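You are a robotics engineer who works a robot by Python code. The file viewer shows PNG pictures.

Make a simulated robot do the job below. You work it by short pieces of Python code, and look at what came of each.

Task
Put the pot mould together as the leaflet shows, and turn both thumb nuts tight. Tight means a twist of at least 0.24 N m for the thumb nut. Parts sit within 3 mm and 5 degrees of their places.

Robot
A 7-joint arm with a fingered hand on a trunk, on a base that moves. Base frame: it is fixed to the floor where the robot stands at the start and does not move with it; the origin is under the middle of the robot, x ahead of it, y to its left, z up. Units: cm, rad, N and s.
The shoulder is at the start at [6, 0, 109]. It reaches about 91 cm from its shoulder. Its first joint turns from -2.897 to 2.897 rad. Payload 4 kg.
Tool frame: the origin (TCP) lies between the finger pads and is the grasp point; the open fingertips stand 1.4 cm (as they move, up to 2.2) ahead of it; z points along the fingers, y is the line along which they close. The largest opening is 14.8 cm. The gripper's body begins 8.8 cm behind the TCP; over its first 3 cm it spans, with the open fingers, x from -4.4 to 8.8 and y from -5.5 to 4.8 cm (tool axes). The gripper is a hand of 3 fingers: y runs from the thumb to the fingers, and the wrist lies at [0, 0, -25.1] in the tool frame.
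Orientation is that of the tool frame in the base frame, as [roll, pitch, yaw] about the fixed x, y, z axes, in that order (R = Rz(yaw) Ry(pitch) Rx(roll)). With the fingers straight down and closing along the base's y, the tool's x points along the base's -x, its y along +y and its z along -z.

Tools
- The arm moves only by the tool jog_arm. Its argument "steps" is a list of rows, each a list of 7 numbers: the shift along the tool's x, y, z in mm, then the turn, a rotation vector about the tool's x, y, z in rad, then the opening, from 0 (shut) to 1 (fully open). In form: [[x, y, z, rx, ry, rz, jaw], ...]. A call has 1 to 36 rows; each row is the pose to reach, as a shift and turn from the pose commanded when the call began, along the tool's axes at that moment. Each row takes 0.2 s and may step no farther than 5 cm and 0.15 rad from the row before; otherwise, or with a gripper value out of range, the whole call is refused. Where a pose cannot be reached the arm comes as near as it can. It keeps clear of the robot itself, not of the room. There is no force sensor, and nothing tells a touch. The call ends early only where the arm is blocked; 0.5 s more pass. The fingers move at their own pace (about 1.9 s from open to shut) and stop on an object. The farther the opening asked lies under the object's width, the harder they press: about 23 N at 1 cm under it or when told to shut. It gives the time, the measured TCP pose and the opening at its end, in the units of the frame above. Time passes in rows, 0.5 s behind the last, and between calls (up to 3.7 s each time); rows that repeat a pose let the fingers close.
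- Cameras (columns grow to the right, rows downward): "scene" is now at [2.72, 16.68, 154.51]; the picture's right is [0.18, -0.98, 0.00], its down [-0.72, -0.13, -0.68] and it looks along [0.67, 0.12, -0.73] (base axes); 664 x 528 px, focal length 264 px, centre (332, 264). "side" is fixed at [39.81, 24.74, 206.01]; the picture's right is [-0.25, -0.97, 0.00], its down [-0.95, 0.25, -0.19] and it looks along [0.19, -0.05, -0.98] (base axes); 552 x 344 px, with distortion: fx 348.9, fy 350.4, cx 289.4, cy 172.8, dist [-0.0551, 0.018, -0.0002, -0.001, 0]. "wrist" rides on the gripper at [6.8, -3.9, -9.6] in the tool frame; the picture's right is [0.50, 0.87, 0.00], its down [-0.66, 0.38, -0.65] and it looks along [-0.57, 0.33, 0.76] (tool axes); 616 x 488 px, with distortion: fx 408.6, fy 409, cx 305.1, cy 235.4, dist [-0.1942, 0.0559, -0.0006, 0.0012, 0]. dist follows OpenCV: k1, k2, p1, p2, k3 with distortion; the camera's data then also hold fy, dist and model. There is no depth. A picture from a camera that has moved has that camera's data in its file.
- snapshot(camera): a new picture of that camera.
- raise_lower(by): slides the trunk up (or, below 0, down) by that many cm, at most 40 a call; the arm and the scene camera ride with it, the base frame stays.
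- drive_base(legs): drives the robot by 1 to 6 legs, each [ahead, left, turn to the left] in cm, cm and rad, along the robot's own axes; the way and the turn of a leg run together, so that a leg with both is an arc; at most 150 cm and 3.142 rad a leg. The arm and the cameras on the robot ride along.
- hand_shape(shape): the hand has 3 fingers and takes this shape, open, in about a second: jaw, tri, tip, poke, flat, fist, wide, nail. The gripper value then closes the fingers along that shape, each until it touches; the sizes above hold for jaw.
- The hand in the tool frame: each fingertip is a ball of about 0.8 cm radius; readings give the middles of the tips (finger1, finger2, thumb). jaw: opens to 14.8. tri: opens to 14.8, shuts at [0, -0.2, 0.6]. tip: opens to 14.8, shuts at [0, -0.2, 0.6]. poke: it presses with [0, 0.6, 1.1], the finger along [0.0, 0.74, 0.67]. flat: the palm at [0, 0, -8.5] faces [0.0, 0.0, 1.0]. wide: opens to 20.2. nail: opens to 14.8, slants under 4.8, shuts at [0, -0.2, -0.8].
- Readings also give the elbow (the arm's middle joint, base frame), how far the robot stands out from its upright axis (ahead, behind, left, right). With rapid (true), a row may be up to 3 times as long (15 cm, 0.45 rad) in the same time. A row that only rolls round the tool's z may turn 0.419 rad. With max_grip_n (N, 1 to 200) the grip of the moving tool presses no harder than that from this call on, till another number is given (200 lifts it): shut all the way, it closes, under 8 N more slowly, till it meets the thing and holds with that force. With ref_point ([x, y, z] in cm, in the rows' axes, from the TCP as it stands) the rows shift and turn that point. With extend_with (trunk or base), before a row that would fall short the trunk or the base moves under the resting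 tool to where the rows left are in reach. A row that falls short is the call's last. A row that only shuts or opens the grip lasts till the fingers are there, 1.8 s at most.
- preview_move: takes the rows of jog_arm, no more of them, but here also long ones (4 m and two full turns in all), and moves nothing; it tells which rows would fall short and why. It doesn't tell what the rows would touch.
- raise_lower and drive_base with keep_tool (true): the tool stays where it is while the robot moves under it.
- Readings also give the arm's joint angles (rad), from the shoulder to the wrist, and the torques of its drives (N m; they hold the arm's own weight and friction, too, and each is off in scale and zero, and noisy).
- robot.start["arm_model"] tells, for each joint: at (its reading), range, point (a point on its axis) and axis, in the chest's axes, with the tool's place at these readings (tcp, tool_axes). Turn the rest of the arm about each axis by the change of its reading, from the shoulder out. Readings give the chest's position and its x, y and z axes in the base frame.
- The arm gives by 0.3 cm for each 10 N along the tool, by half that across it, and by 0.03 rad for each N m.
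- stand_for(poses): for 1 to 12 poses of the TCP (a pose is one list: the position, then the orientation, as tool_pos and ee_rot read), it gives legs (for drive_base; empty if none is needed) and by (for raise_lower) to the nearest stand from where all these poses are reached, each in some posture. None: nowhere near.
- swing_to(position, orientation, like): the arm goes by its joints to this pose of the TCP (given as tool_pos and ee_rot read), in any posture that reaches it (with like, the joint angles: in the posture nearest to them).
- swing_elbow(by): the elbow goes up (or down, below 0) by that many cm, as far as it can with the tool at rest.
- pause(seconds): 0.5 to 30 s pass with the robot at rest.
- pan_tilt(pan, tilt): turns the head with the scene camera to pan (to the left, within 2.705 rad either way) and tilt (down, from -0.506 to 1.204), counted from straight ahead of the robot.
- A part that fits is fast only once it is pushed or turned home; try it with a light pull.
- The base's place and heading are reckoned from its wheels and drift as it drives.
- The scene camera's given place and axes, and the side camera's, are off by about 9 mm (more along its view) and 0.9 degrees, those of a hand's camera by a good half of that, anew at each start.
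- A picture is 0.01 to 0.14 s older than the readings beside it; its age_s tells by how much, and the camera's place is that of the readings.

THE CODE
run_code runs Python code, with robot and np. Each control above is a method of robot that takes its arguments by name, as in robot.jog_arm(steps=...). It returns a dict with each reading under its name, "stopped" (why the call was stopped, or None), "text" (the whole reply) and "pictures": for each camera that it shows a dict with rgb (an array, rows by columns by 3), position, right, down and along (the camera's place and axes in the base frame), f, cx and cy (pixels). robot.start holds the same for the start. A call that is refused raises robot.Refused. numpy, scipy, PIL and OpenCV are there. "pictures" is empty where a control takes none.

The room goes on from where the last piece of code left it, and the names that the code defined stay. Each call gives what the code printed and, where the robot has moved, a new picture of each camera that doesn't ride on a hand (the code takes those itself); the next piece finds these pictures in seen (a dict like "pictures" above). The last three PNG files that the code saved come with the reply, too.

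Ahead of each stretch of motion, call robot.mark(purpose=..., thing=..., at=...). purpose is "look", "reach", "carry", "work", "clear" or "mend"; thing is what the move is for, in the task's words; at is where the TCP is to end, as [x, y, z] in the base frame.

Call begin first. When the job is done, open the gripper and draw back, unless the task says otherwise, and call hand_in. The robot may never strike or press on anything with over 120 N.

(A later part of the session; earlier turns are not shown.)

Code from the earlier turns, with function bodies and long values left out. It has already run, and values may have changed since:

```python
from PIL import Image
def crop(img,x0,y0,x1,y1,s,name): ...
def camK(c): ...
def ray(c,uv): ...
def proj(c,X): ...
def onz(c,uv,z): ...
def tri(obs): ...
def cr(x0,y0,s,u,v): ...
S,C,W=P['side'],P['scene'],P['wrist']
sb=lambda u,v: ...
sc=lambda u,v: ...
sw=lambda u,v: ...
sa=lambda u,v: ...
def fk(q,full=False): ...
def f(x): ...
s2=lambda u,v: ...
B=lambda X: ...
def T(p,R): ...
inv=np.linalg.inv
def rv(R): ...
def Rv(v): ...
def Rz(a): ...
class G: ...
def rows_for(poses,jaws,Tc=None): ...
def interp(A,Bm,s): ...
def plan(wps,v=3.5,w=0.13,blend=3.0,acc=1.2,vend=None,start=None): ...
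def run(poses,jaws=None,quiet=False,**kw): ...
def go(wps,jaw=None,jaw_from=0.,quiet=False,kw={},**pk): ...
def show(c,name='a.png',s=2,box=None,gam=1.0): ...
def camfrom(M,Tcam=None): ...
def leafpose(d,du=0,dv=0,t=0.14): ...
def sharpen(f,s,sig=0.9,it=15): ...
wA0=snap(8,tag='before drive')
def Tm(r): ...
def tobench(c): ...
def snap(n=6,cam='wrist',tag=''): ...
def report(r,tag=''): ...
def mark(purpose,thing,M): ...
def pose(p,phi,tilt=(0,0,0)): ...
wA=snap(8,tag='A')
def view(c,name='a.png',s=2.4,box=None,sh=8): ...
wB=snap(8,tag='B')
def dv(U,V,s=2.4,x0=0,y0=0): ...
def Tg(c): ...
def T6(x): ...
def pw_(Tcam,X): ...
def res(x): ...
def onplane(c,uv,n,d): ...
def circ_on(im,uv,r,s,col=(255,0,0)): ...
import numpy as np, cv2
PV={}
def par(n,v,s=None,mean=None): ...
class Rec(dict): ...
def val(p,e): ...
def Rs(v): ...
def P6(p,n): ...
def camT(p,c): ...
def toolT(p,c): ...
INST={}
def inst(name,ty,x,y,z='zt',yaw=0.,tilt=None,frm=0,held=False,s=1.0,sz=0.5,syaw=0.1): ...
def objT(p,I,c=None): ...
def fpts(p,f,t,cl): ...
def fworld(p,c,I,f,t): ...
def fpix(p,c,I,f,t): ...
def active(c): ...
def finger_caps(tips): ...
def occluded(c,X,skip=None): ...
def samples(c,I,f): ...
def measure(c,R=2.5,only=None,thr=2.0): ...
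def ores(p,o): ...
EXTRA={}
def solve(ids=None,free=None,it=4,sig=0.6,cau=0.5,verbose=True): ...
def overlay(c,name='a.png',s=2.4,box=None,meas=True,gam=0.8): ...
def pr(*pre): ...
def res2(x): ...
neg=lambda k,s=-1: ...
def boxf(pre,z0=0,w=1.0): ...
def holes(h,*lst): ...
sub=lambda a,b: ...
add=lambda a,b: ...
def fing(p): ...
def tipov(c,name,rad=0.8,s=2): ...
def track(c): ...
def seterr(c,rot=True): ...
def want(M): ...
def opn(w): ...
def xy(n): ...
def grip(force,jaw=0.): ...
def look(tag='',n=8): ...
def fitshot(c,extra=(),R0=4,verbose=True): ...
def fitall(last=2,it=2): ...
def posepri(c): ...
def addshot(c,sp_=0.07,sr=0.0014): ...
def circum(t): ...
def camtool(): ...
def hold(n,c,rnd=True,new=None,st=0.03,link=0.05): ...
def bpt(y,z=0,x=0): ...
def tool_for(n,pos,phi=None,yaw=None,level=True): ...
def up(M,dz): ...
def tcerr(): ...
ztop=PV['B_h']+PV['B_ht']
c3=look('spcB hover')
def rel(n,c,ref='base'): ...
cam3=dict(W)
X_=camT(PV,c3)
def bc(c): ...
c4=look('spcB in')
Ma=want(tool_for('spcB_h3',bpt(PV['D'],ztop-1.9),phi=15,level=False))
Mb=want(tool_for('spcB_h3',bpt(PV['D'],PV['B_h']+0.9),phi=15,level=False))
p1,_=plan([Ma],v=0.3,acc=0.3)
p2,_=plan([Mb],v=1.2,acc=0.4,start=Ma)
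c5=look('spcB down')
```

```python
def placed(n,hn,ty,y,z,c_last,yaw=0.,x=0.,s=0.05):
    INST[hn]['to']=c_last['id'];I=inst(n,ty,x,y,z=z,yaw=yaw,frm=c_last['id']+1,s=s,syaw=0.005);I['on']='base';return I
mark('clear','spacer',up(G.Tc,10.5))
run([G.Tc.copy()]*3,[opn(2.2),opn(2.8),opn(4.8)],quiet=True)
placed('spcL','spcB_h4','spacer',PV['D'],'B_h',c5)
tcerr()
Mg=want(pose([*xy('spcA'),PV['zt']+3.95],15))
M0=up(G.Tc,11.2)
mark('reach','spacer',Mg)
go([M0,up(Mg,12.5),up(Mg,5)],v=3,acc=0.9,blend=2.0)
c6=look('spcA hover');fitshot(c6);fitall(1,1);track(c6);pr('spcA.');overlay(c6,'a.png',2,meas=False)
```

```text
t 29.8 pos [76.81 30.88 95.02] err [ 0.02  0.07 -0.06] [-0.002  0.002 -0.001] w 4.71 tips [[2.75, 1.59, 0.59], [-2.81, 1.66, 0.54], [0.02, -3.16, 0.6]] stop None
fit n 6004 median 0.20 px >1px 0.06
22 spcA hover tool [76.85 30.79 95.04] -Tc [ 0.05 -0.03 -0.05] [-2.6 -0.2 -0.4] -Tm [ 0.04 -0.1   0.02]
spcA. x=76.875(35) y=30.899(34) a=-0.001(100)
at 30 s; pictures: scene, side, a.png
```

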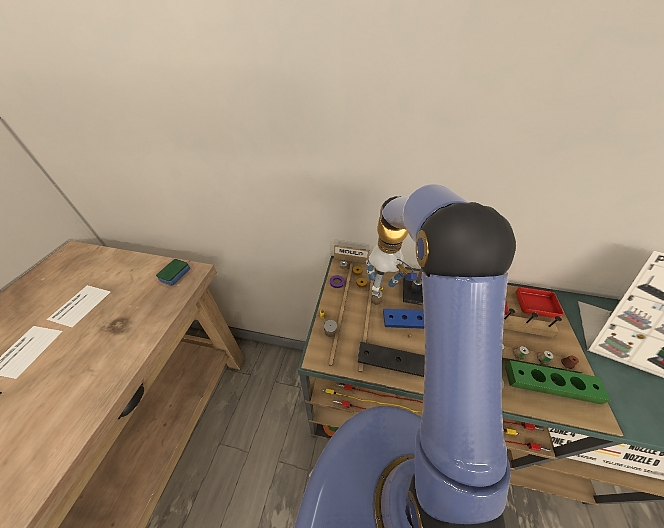

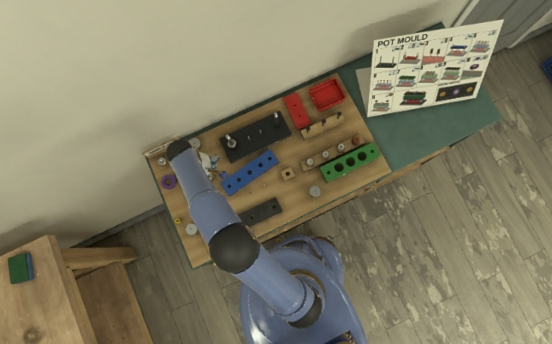

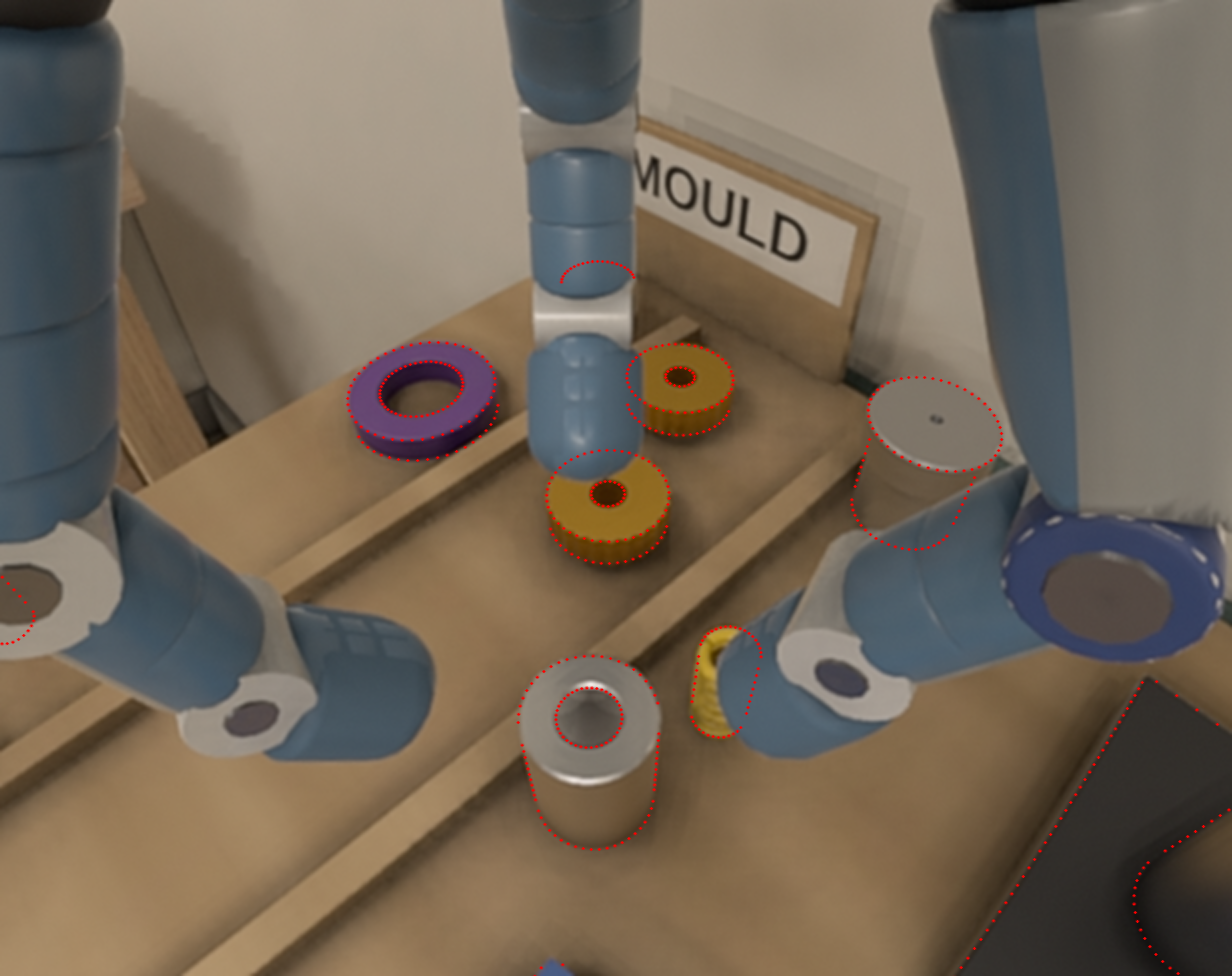

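```python
def down_to(M,jaw=None,v=1.6,acc=0.6,quiet=True): return go([M],jaw=jaw,v=v,acc=acc,quiet=quiet)
seterr(c6,False);G.e=(G.e+np.array([PV['tc%d'%i] for i in range(3)]))/2
Mg=want(pose([*xy('spcA'),PV['zt']+3.95],15))
down_to(Mg);grip(12)
c7=look('spcA grip');hold('spcA',c7);fitshot(c7,['spcA_h']);fitall(1,1);track(c7);pr('spcA_h.');view(c7,'a.png',1.5)
assert 1.9<G.last['grip_width']<2.9
tcerr()
Mh=want(tool_for('spcA_h',bpt(-PV['D'],ztop+1.0),phi=15,level=False));print(Mh[:3,3])
mark('carry','spacer',Mh)
mid=T([77,24,Mh[2,3]+2],Mh[:3,:3])
go([up(G.Tc,7),mid,up(Mh,2.2),Mh],acc=0.9,vend=0.4,blend=1.8)
c8=look('spcA hover');hold('spcA_h',c8,new='spcA_h2');fitshot(c8,['spcA_h2']);fitall(1,2);track(c8);pr('spcA_h2.','base.');rel('spcA_h2',c8);overlay(c8,'b.png',2,meas=False)
```

```text
t 33.6 pos [76.91 30.96 90.03] err [ 0.1   0.08 -0.01] [-0.003  0.001 -0.001] w 2.24 tips [[1.8, 1.05, 0.5], [-1.71, 1.03, 0.62], [0.01, -1.64, 0.55]] stop None
fit n 6353 median 0.21 px >1px 0.06
23 spcA grip tool [76.98 30.92 90.02] -Tc [ 0.17  0.04 -0.02] [-3.5 -0.3 -0.4] -Tm [ 0.07 -0.04 -0.01]
spcA_h. x=-0.018(67) y=0.262(79) z=-3.975(246) a=-0.263(100) tx=-0.003(20) ty=-0.009(15)
[ 82.812   1.591 105.132]
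 t 37.4 pos [ 82.98   1.65 105.23] err [0.17 0.06 0.1 ] [-0.002  0.002 -0.001] w 2.24 tips [[1.65, 1.09, 0.55], [-1.71, 1.03, 0.62], [0.01, -1.64, 0.55]] stop None
fit n 6808 median 0.20 px >1px 0.06
24 spcA hover tool [ 82.97   1.66 105.2 ] -Tc [0.16 0.06 0.07] [-1.8 -0.5 -0.2] -Tm [-0.01  0.   -0.03]
spcA_h2. x=-0.067(28) y=0.296(30) z=-3.876(240) a=-0.246(99) tx=0.012(6) ty=0.004(5)
base. x=82.987(36) y=10.424(33) a=-0.018(1)
spcA_h2 in base [-0.    -8.509 15.301] rot [0.009 0.007] yaw 0.0335
at 37 s; pictures: scene, side, a.png, b.png
```

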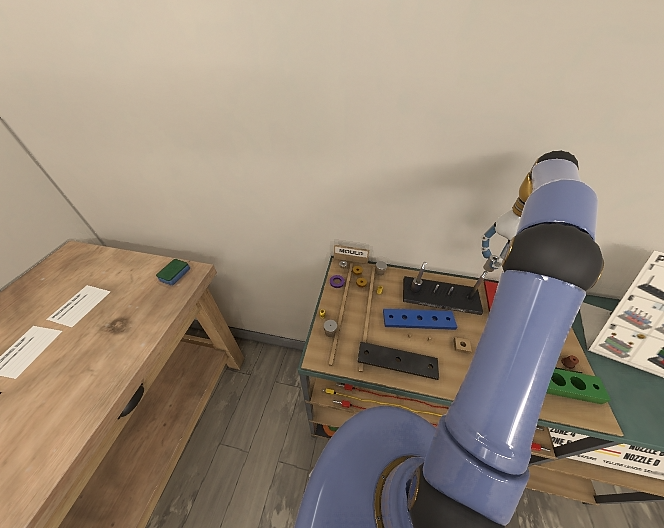

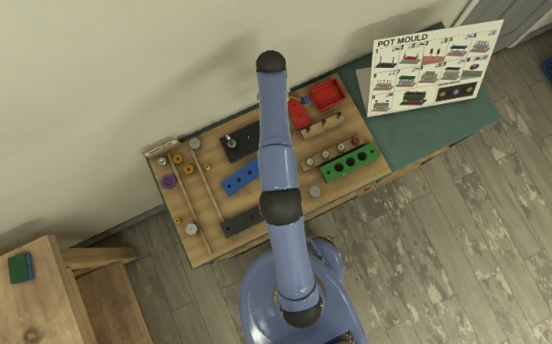

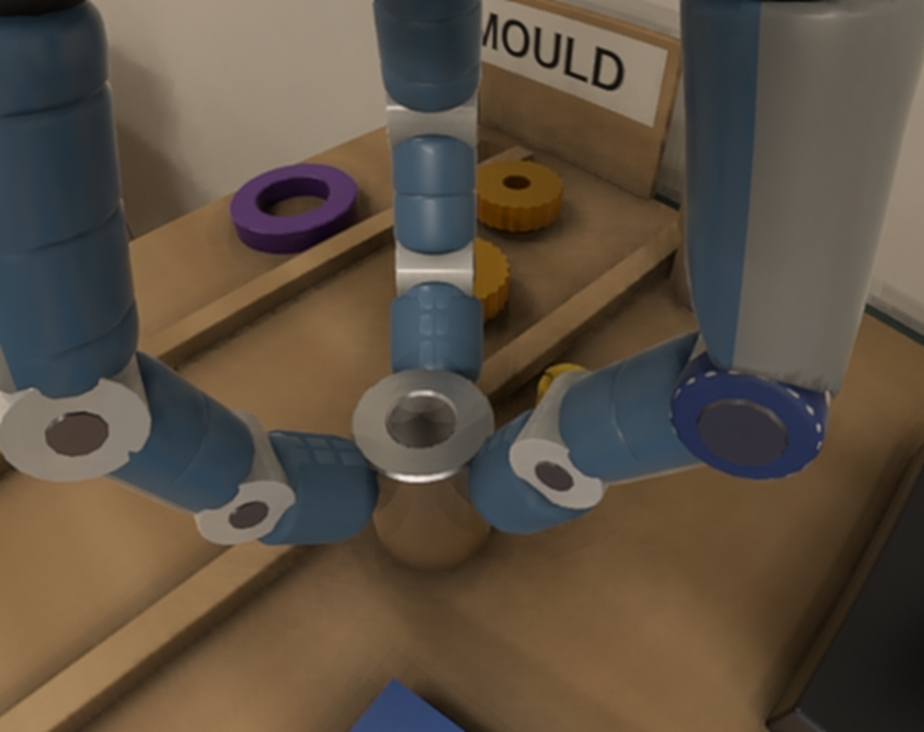

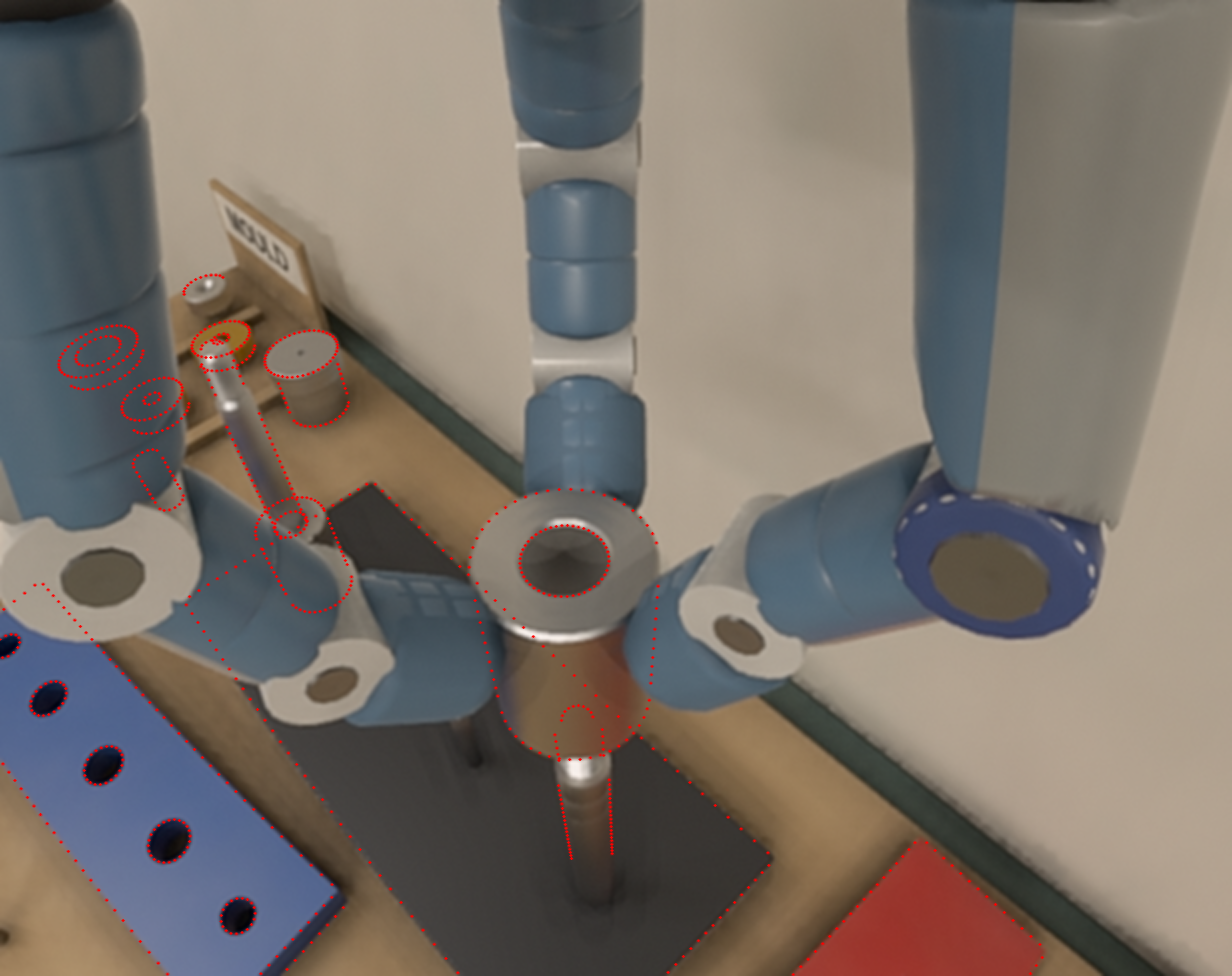

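```python
seterr(c8)
Mb=want(tool_for('spcA_h2',bpt(-PV['D'],PV['B_h']+0.6),phi=15,level=False));mark('carry','spacer',Mb)
def slide(Mb,slow=3.5,v1=0.55,v2=1.3,**kw):
    L=np.linalg.norm(Mb[:3,3]-G.Tc[:3,3]);st=[];s=0
    while s<L-1e-6:
        v=min(v1 if s<slow else min(v2,st[-1]+0.3),0.3*(len(st)+1),max(0.25,np.sqrt(2*0.3*(L-s))-0.15));st.append(v);s+=v
    ss=np.cumsum(st)/sum(st);A=G.Tc.copy()
    return run([interp(A,Mb,x) for x in ss],**kw)
slide(Mb)
c9=look('spcA down');hold('spcA_h2',c9,new='spcA_h3');fitshot(c9,['spcA_h3']);fitall(1,1);track(c9);pr('spcA_h3.','base.');rel('spcA_h3',c9)
overlay(c9,'a.png',2,meas=False)
```

```text
t 41.3 pos [82.96  1.77 91.96] err [0.14 0.18 0.08] [-0.004  0.001 -0.001] w 2.23 tips [[1.81, 0.9, 0.45], [-1.68, 0.98, 0.53], [0.01, -1.64, 0.55]] stop None
fit n 7158 median 0.21 px >1px 0.07
25 spcA down tool [82.95  1.7  91.95] -Tc [0.14 0.11 0.07] [-3.8 -2.1 -1.1] -Tm [-0.   -0.07 -0.01]
spcA_h3. x=-0.066(48) y=0.305(38) z=-3.805(234) a=-0.245(100) tx=0.032(9) ty=-0.005(10)
base. x=83.008(32) y=10.432(30) a=-0.017(1)
spcA_h3 in base [-0.047 -8.467  2.095] rot [0.03  0.003] yaw 0.0325
at 41 s; pictures: scene, side, a.png
```

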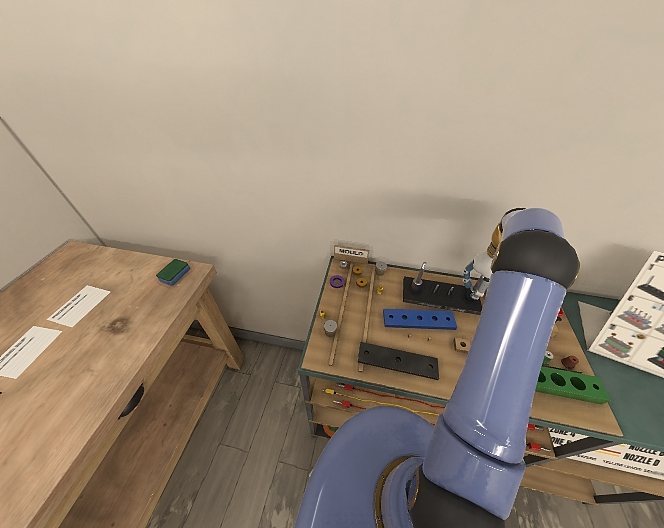

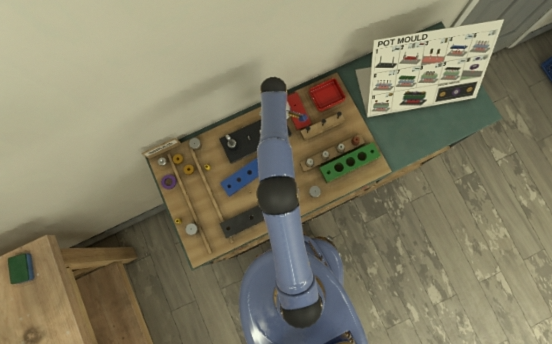

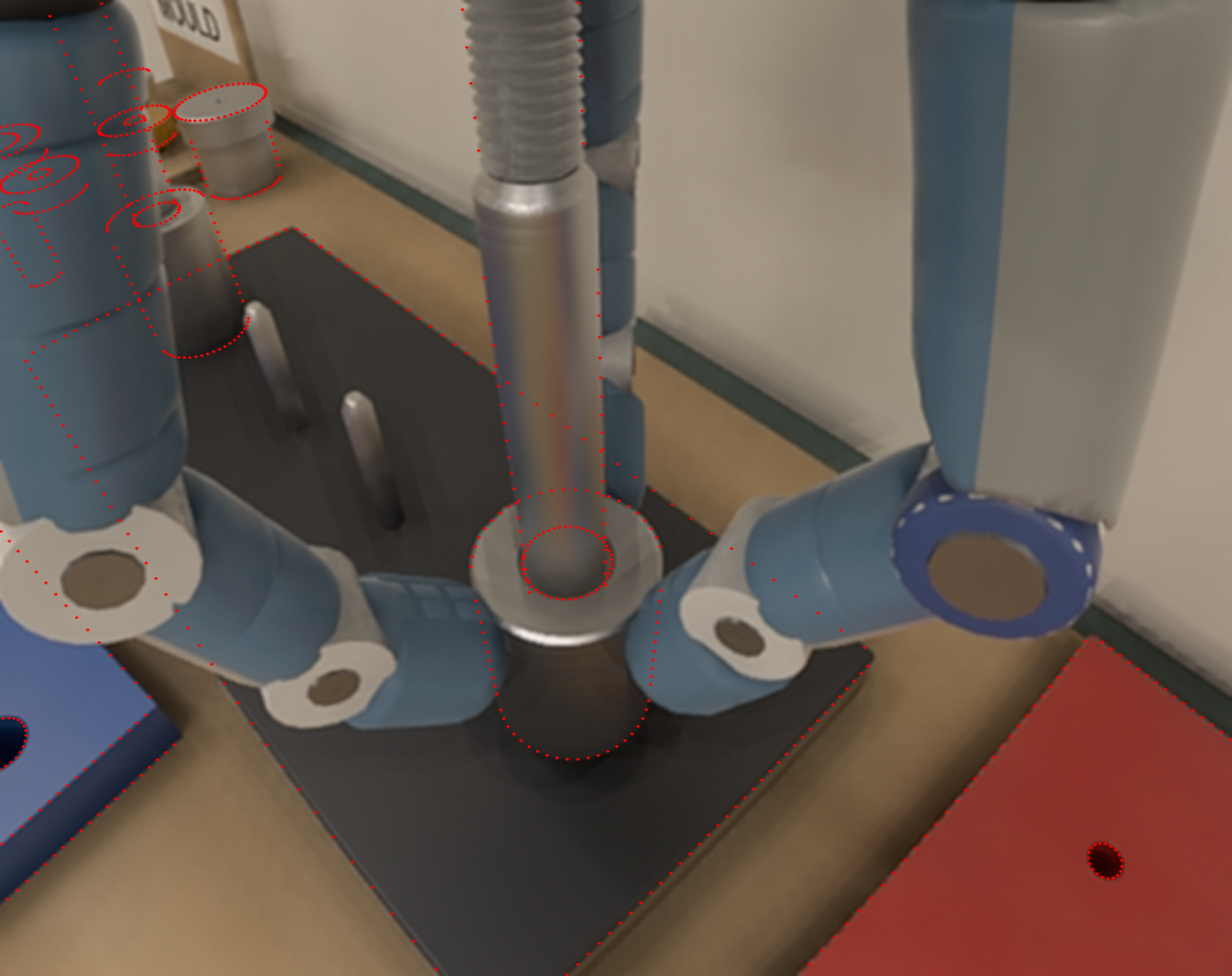

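```python
zt=PV['zt']
for nm,a_,b_ in [('tray rim BL',(1216,417),(541,213)),('tray rim FL',(1256,535),(548,268))]:
    print(nm,tri([(bc(wA),dv(*a_)),(bc(wA0),dv(*b_))]))
pr('red.','rd_','zt','F')
def plate_grip(n,pre,along=0.,dz=1.4,flip=False,rb=0.65,phi_near=0):
    """tool pose that grips plate n across its width; along = shift of the hand on the tool's -x"""
    M=objT(PV,INST[n]);a=np.degrees(np.arctan2(M[1,0],M[0,0]))-90
    a=(a-phi_near+90)%180-90+phi_near
    Wd=PV[pre+'_W'];r=(Wd+2*rb)/1.5;off=r-(Wd/2+rb);R=Rz(np.radians(a))
    p=M[:3,3]+R@[along,off,0];p[2]=PV['zt']+dz
    return pose(p,a),a
Mg,ph=plate_grip('red','rd',0.8);print(Mg[:3,3],ph)
mark('clear','spacer',up(G.Tc,10.5))
run([G.Tc.copy()]*3,[opn(2.2),opn(2.8),opn(4.8)],quiet=True)
placed('spcR','spcA_h3','spacer',-PV['D'],'B_h',c9)
tcerr();Mg=want(Mg)
mark('reach','red plate',Mg)
M0=up(G.Tc,11.2);M1_=Mg.copy();M1_[2,3]=M0[2,3]
go([M0,M1_,up(Mg,5)],jaw=opn(9.4),jaw_from=0.9,v=3,acc=0.9,blend=2.0)
c10=look('red hover');fitshot(c10);fitall(1,2);track(c10);pr('red.','rd_');overlay(c10,'a.png',2,meas=False)
```

```text
tray rim BL (array([ 89.699, -14.415,  88.458]), [array([-0.1,  0.1]), array([ 0. , -0.1])])
tray rim FL (array([ 81.735, -14.18 ,  87.965]), [array([-2.1,  3.4]), array([ 0.9, -2.9])])
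red. x=85.178(51) y=-7.211(38) a=1.499(2)
rd_ L=13.214(46) W=5.607(20) h=0.918(32) r=0.337(11)
zt =86.046(231)
F =2.255(22)
[86.058 -6.12  87.446] -4.138123912733562
 t 45.7 pos [86.12 -6.21 92.44] err [ 0.17 -0.02 -0.06] [0.002 0.004 0.005] w 9.22 tips [[4.76, 2.75, 0.67], [-4.75, 2.7, 0.62], [-0.04, -5.48, 0.65]] stop None
fit n 7384 median 0.21 px >1px 0.06
26 red hover tool [86.07 -6.22 92.4 ] -Tc [ 0.13 -0.02 -0.1 ] [1.  1.9 5.4] -Tm [-0.04 -0.   -0.04]
red. x=85.210(38) y=-7.209(34) a=1.497(1)
rd_ L=13.221(28) W=5.619(12) h=0.873(21) r=0.349(4)
at 46 s; pictures: scene, side, a.png
```

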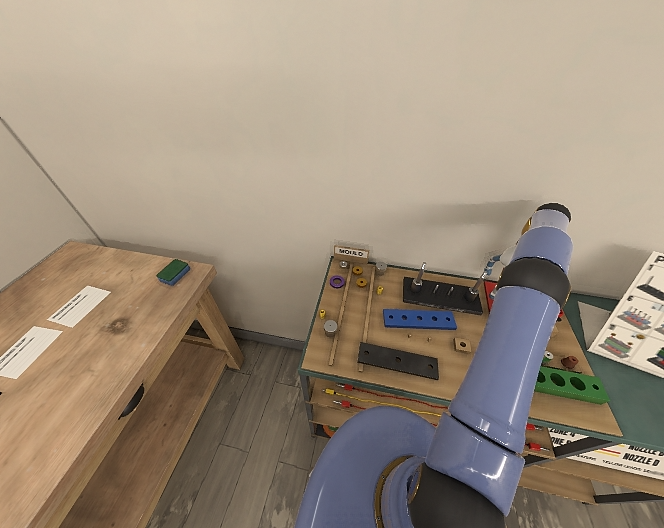

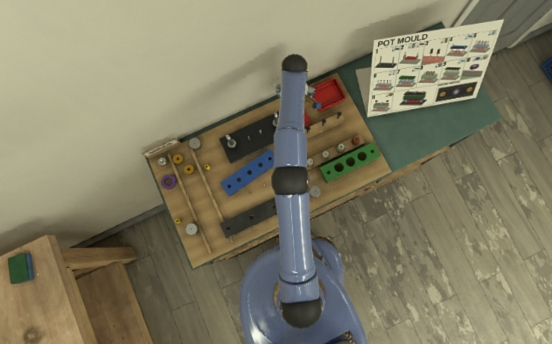

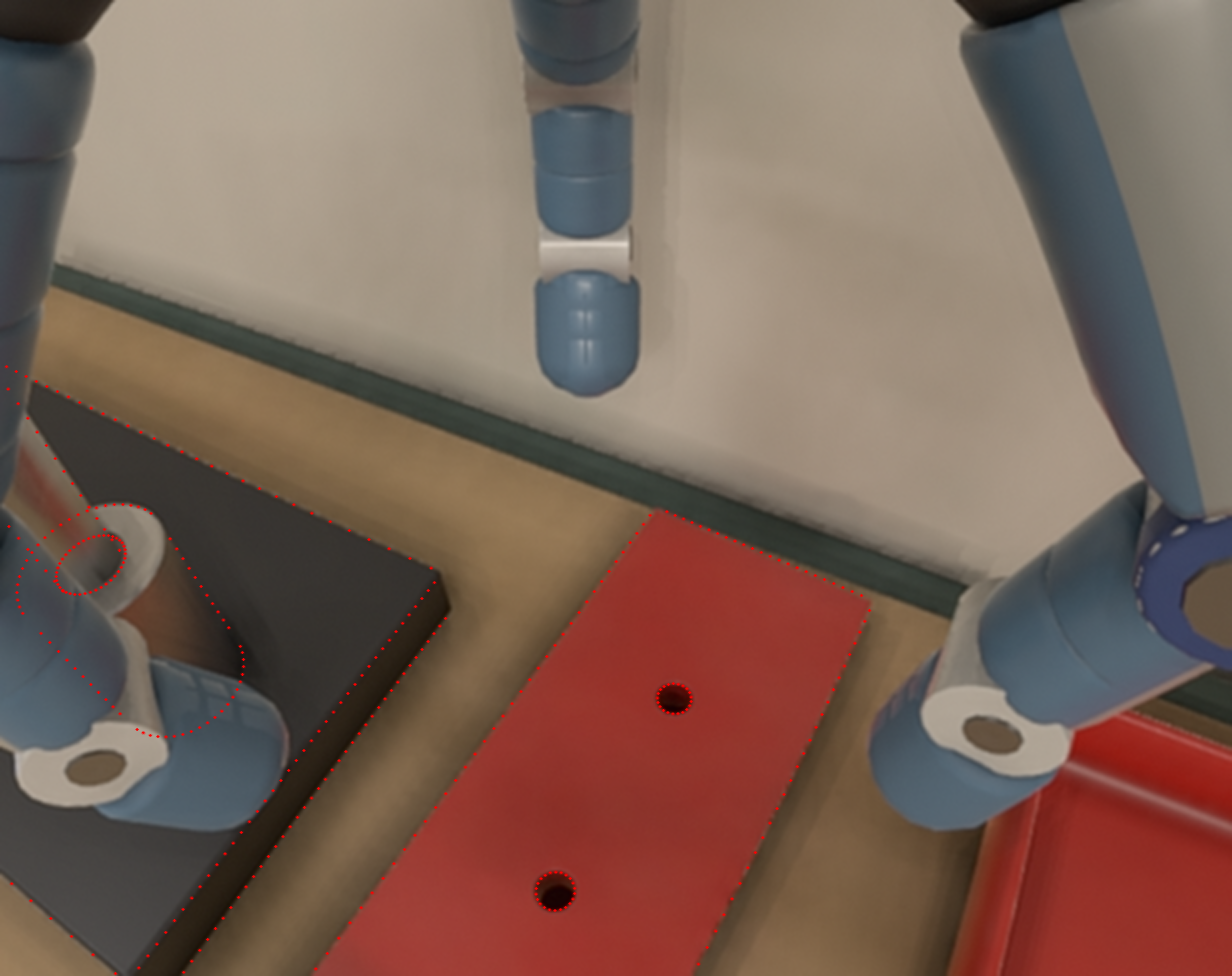

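```python
seterr(c10)
Mg,ph=plate_grip('red','rd',0.8,dz=1.4);Mg[1,3]+=0.2;Mg=want(Mg)
down_to(Mg,v=1.2,acc=0.4,quiet=False)
c11=look('red low');fitshot(c11);track(c11);print(toolT(PV,c11)[2,3]-PV['zt'],G.last['joint torques'],c10['r']['joint torques']);overlay(c11,'a.png',2,meas=False)
```

```text
t 47.3 pos [86.05 -5.78 87.61] err [0.08 0.11 0.05] [0.005 0.007 0.003] w 9.22 tips [[4.76, 2.75, 0.67], [-4.75, 2.7, 0.62], [-0.04, -5.48, 0.65]] stop None
27 red low tool [86.12 -5.74 87.62] -Tc [0.15 0.16 0.06] [2.6 3.1 4.1] -Tm [0.07 0.04 0.01]
1.555983093653623 [-0.66, -15.86, -0.91, -8.94, -0.13, -0.13, -0.06] [-0.46, -15.77, -0.82, -8.72, -0.2, -0.19, -0.05]
at 47 s; pictures: scene, side, a.png
```

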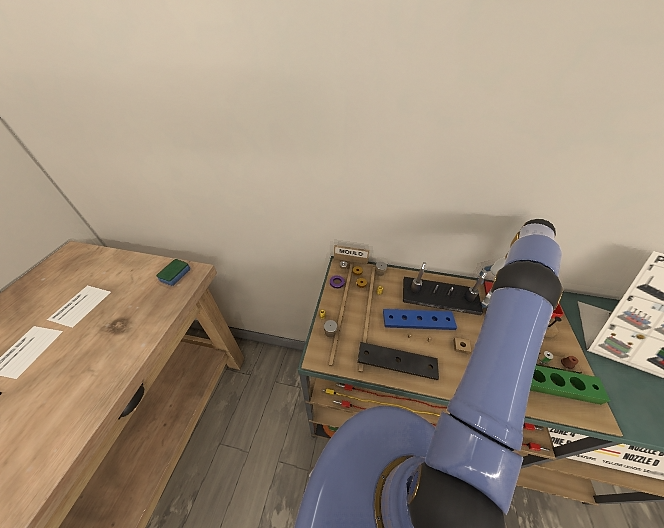

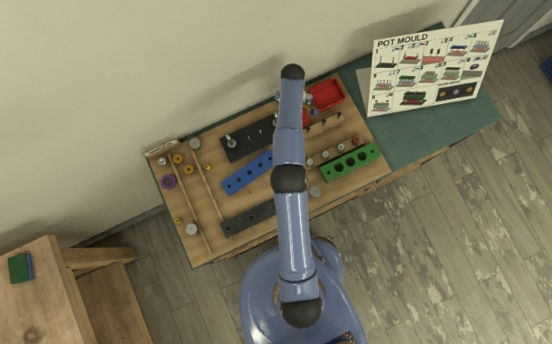

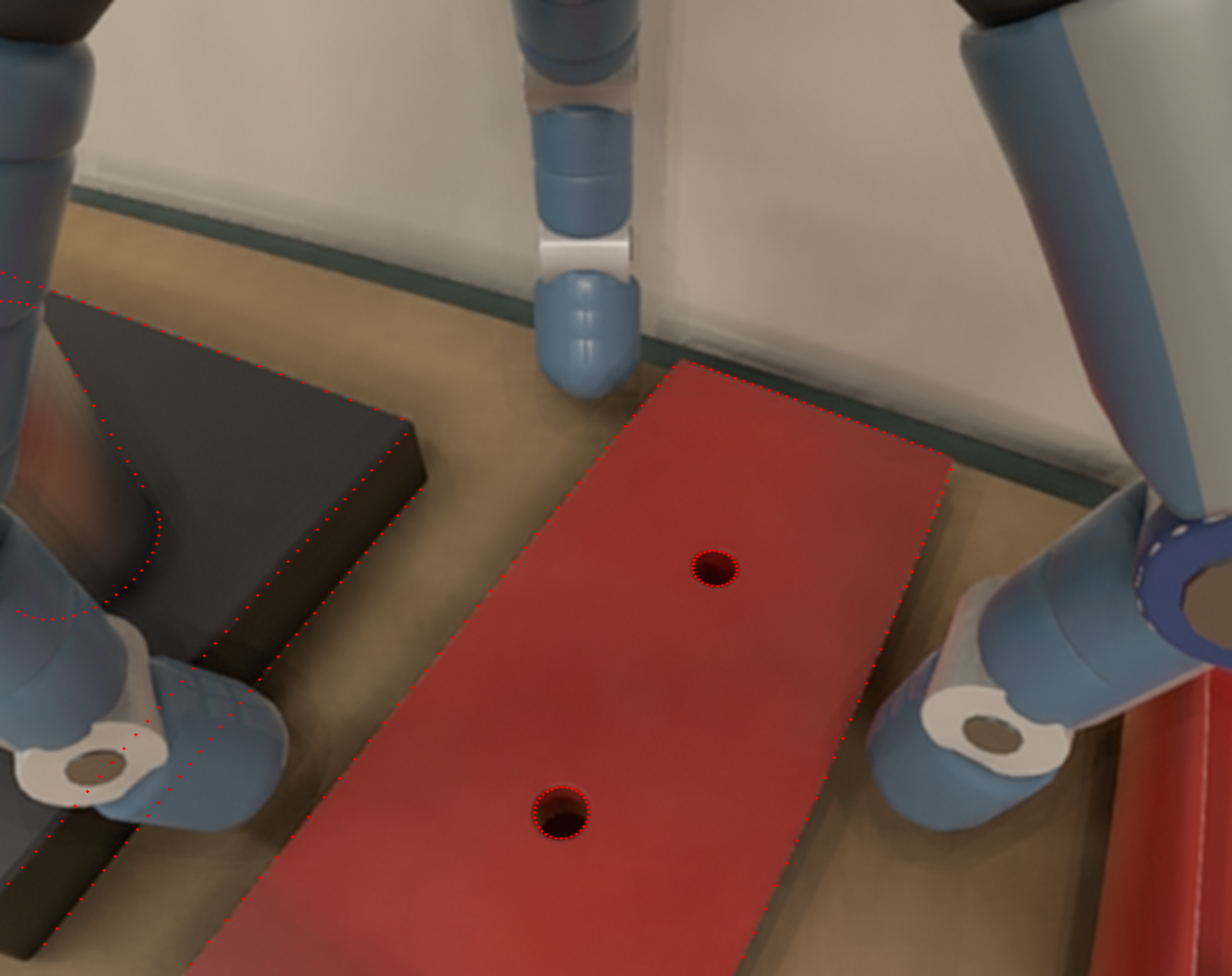

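```python
M=up(G.Tc,-0.3);M[1,3]-=0.15
run([M])
c12=look('red low2');fitshot(c12);track(c12);print(toolT(PV,c12)[2,3]-PV['zt'],G.last['joint torques'])
def fdiff(a,b,name='b.png'):
    Image.fromarray(np.clip(128+3*(np.rot90(a['f32'],2)-np.rot90(b['f32'],2)),0,255).astype(np.uint8)).resize((1232,976),Image.BICUBIC).save(name)
view(c12,'a.png',2);fdiff(c12,c11)
```

```text
t 48.0 pos [86.01 -5.96 87.32] err [0.04 0.09 0.06] [0.006 0.005 0.003] w 9.23 tips [[4.76, 2.75, 0.67], [-4.73, 2.82, 0.58], [-0.04, -5.48, 0.65]] stop None
28 red low2 tool [86.04 -5.94 87.37] -Tc [0.07 0.1  0.11] [2.3 4.  3.7] -Tm [0.03 0.01 0.05]
1.3046303695081036 [-0.28, -14.96, -1.0, -8.71, -0.16, -0.23, -0.08]
at 48 s; pictures: scene, side, a.png, b.png
```

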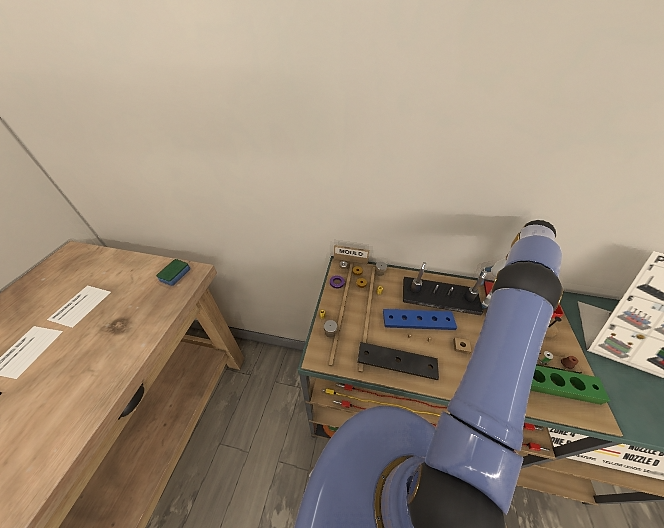

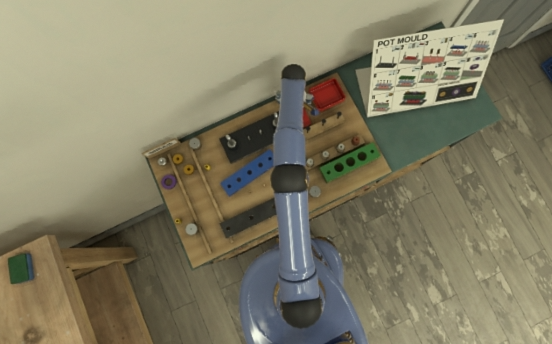

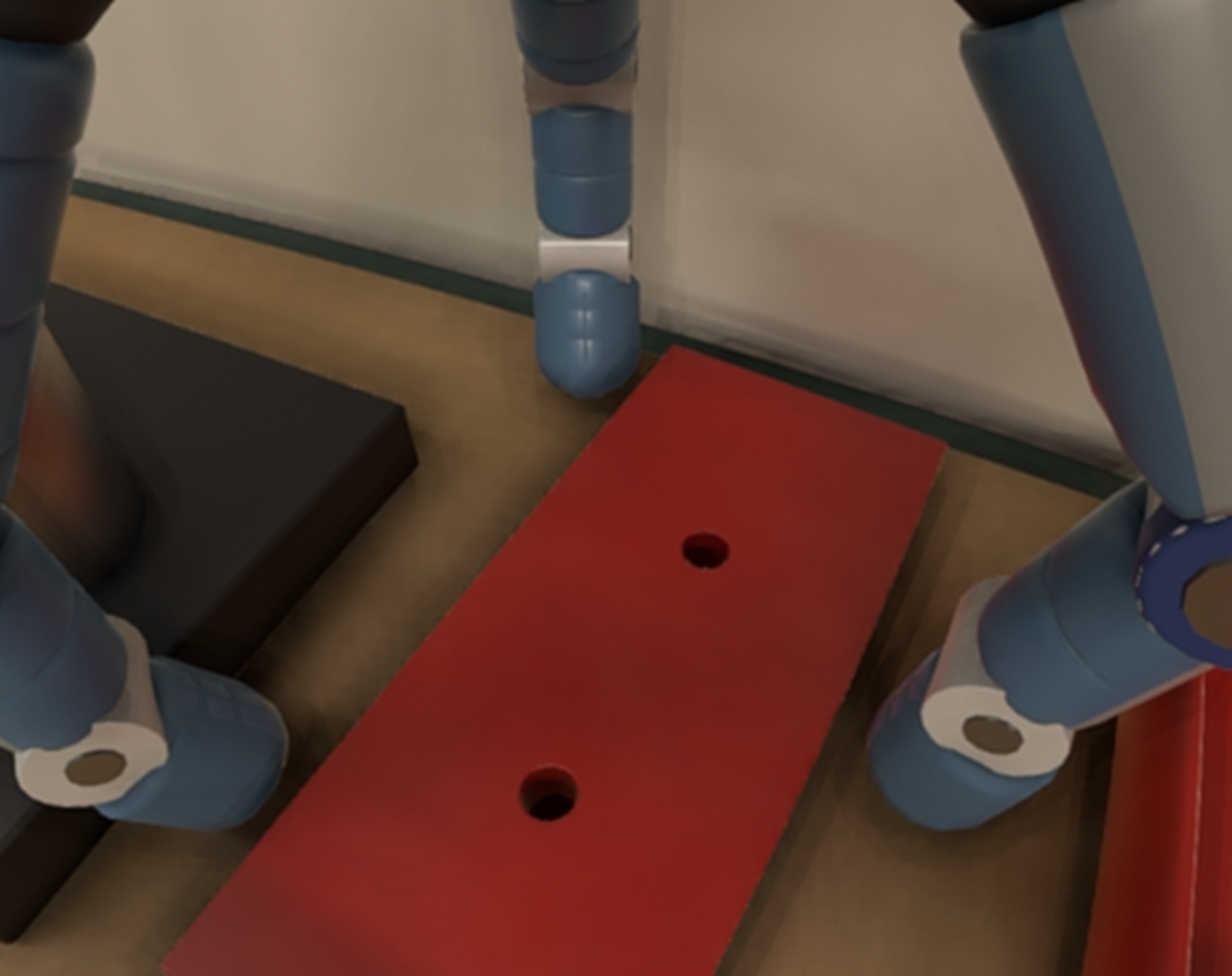

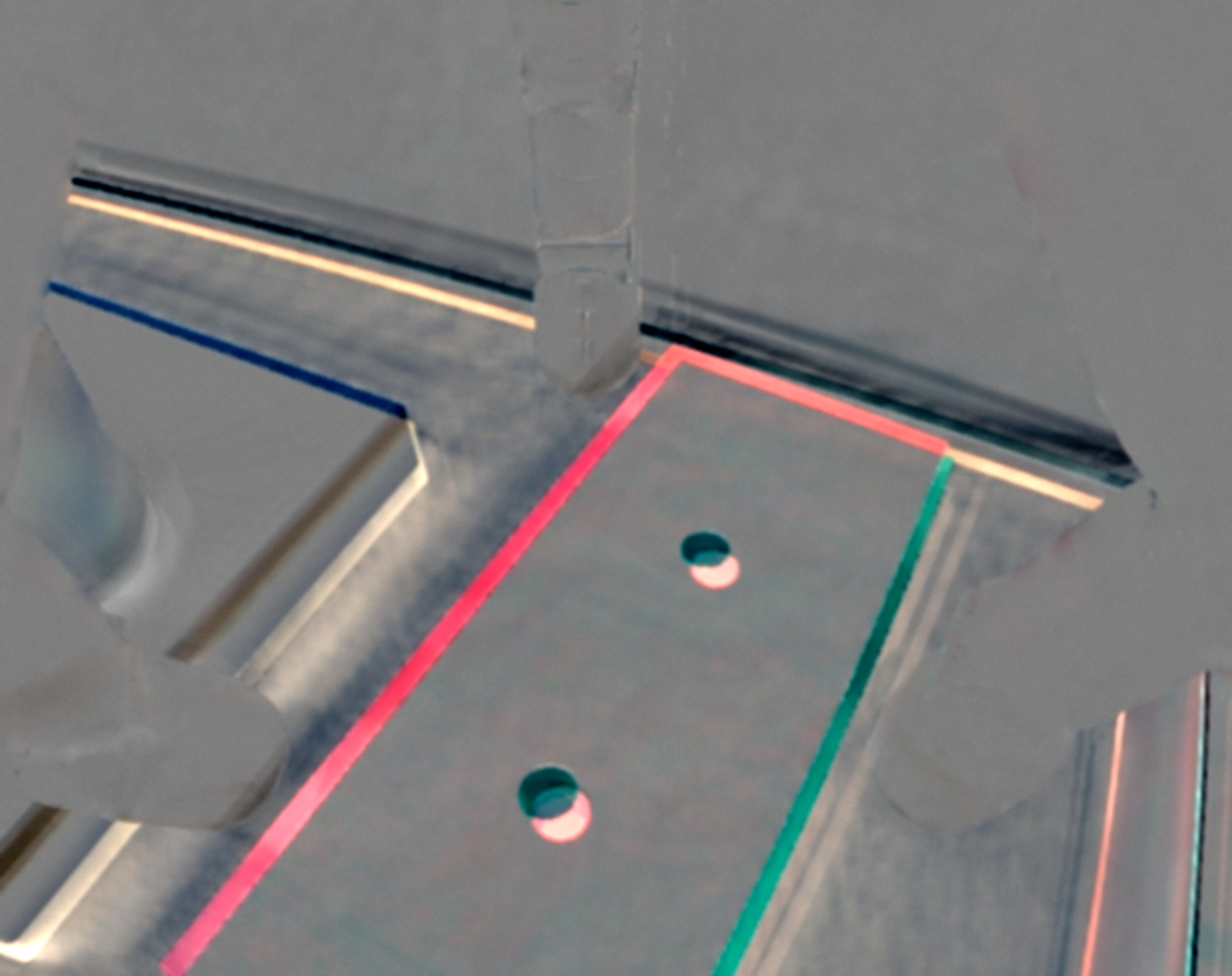

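```python
EXTRA['touch1']=lambda p:(toolT(p,c12)[2,3]-p['zt']-1.37)/0.06
grip(18)
c13=look('red grip');view(c13,'a.png',2);print(G.last['joint torques'])
```

```text
t 49.3 pos [86.05 -5.92 87.33] err [0.08 0.12 0.07] [0.006 0.005 0.003] w 7.6 tips [[3.67, 2.16, 0.56], [-3.76, 2.17, 0.59], [0.08, -4.91, 0.62]] stop None
[0.36, -14.93, -1.37, -8.25, -0.45, 0.04, -0.09]
at 49 s; pictures: scene, side, a.png
```

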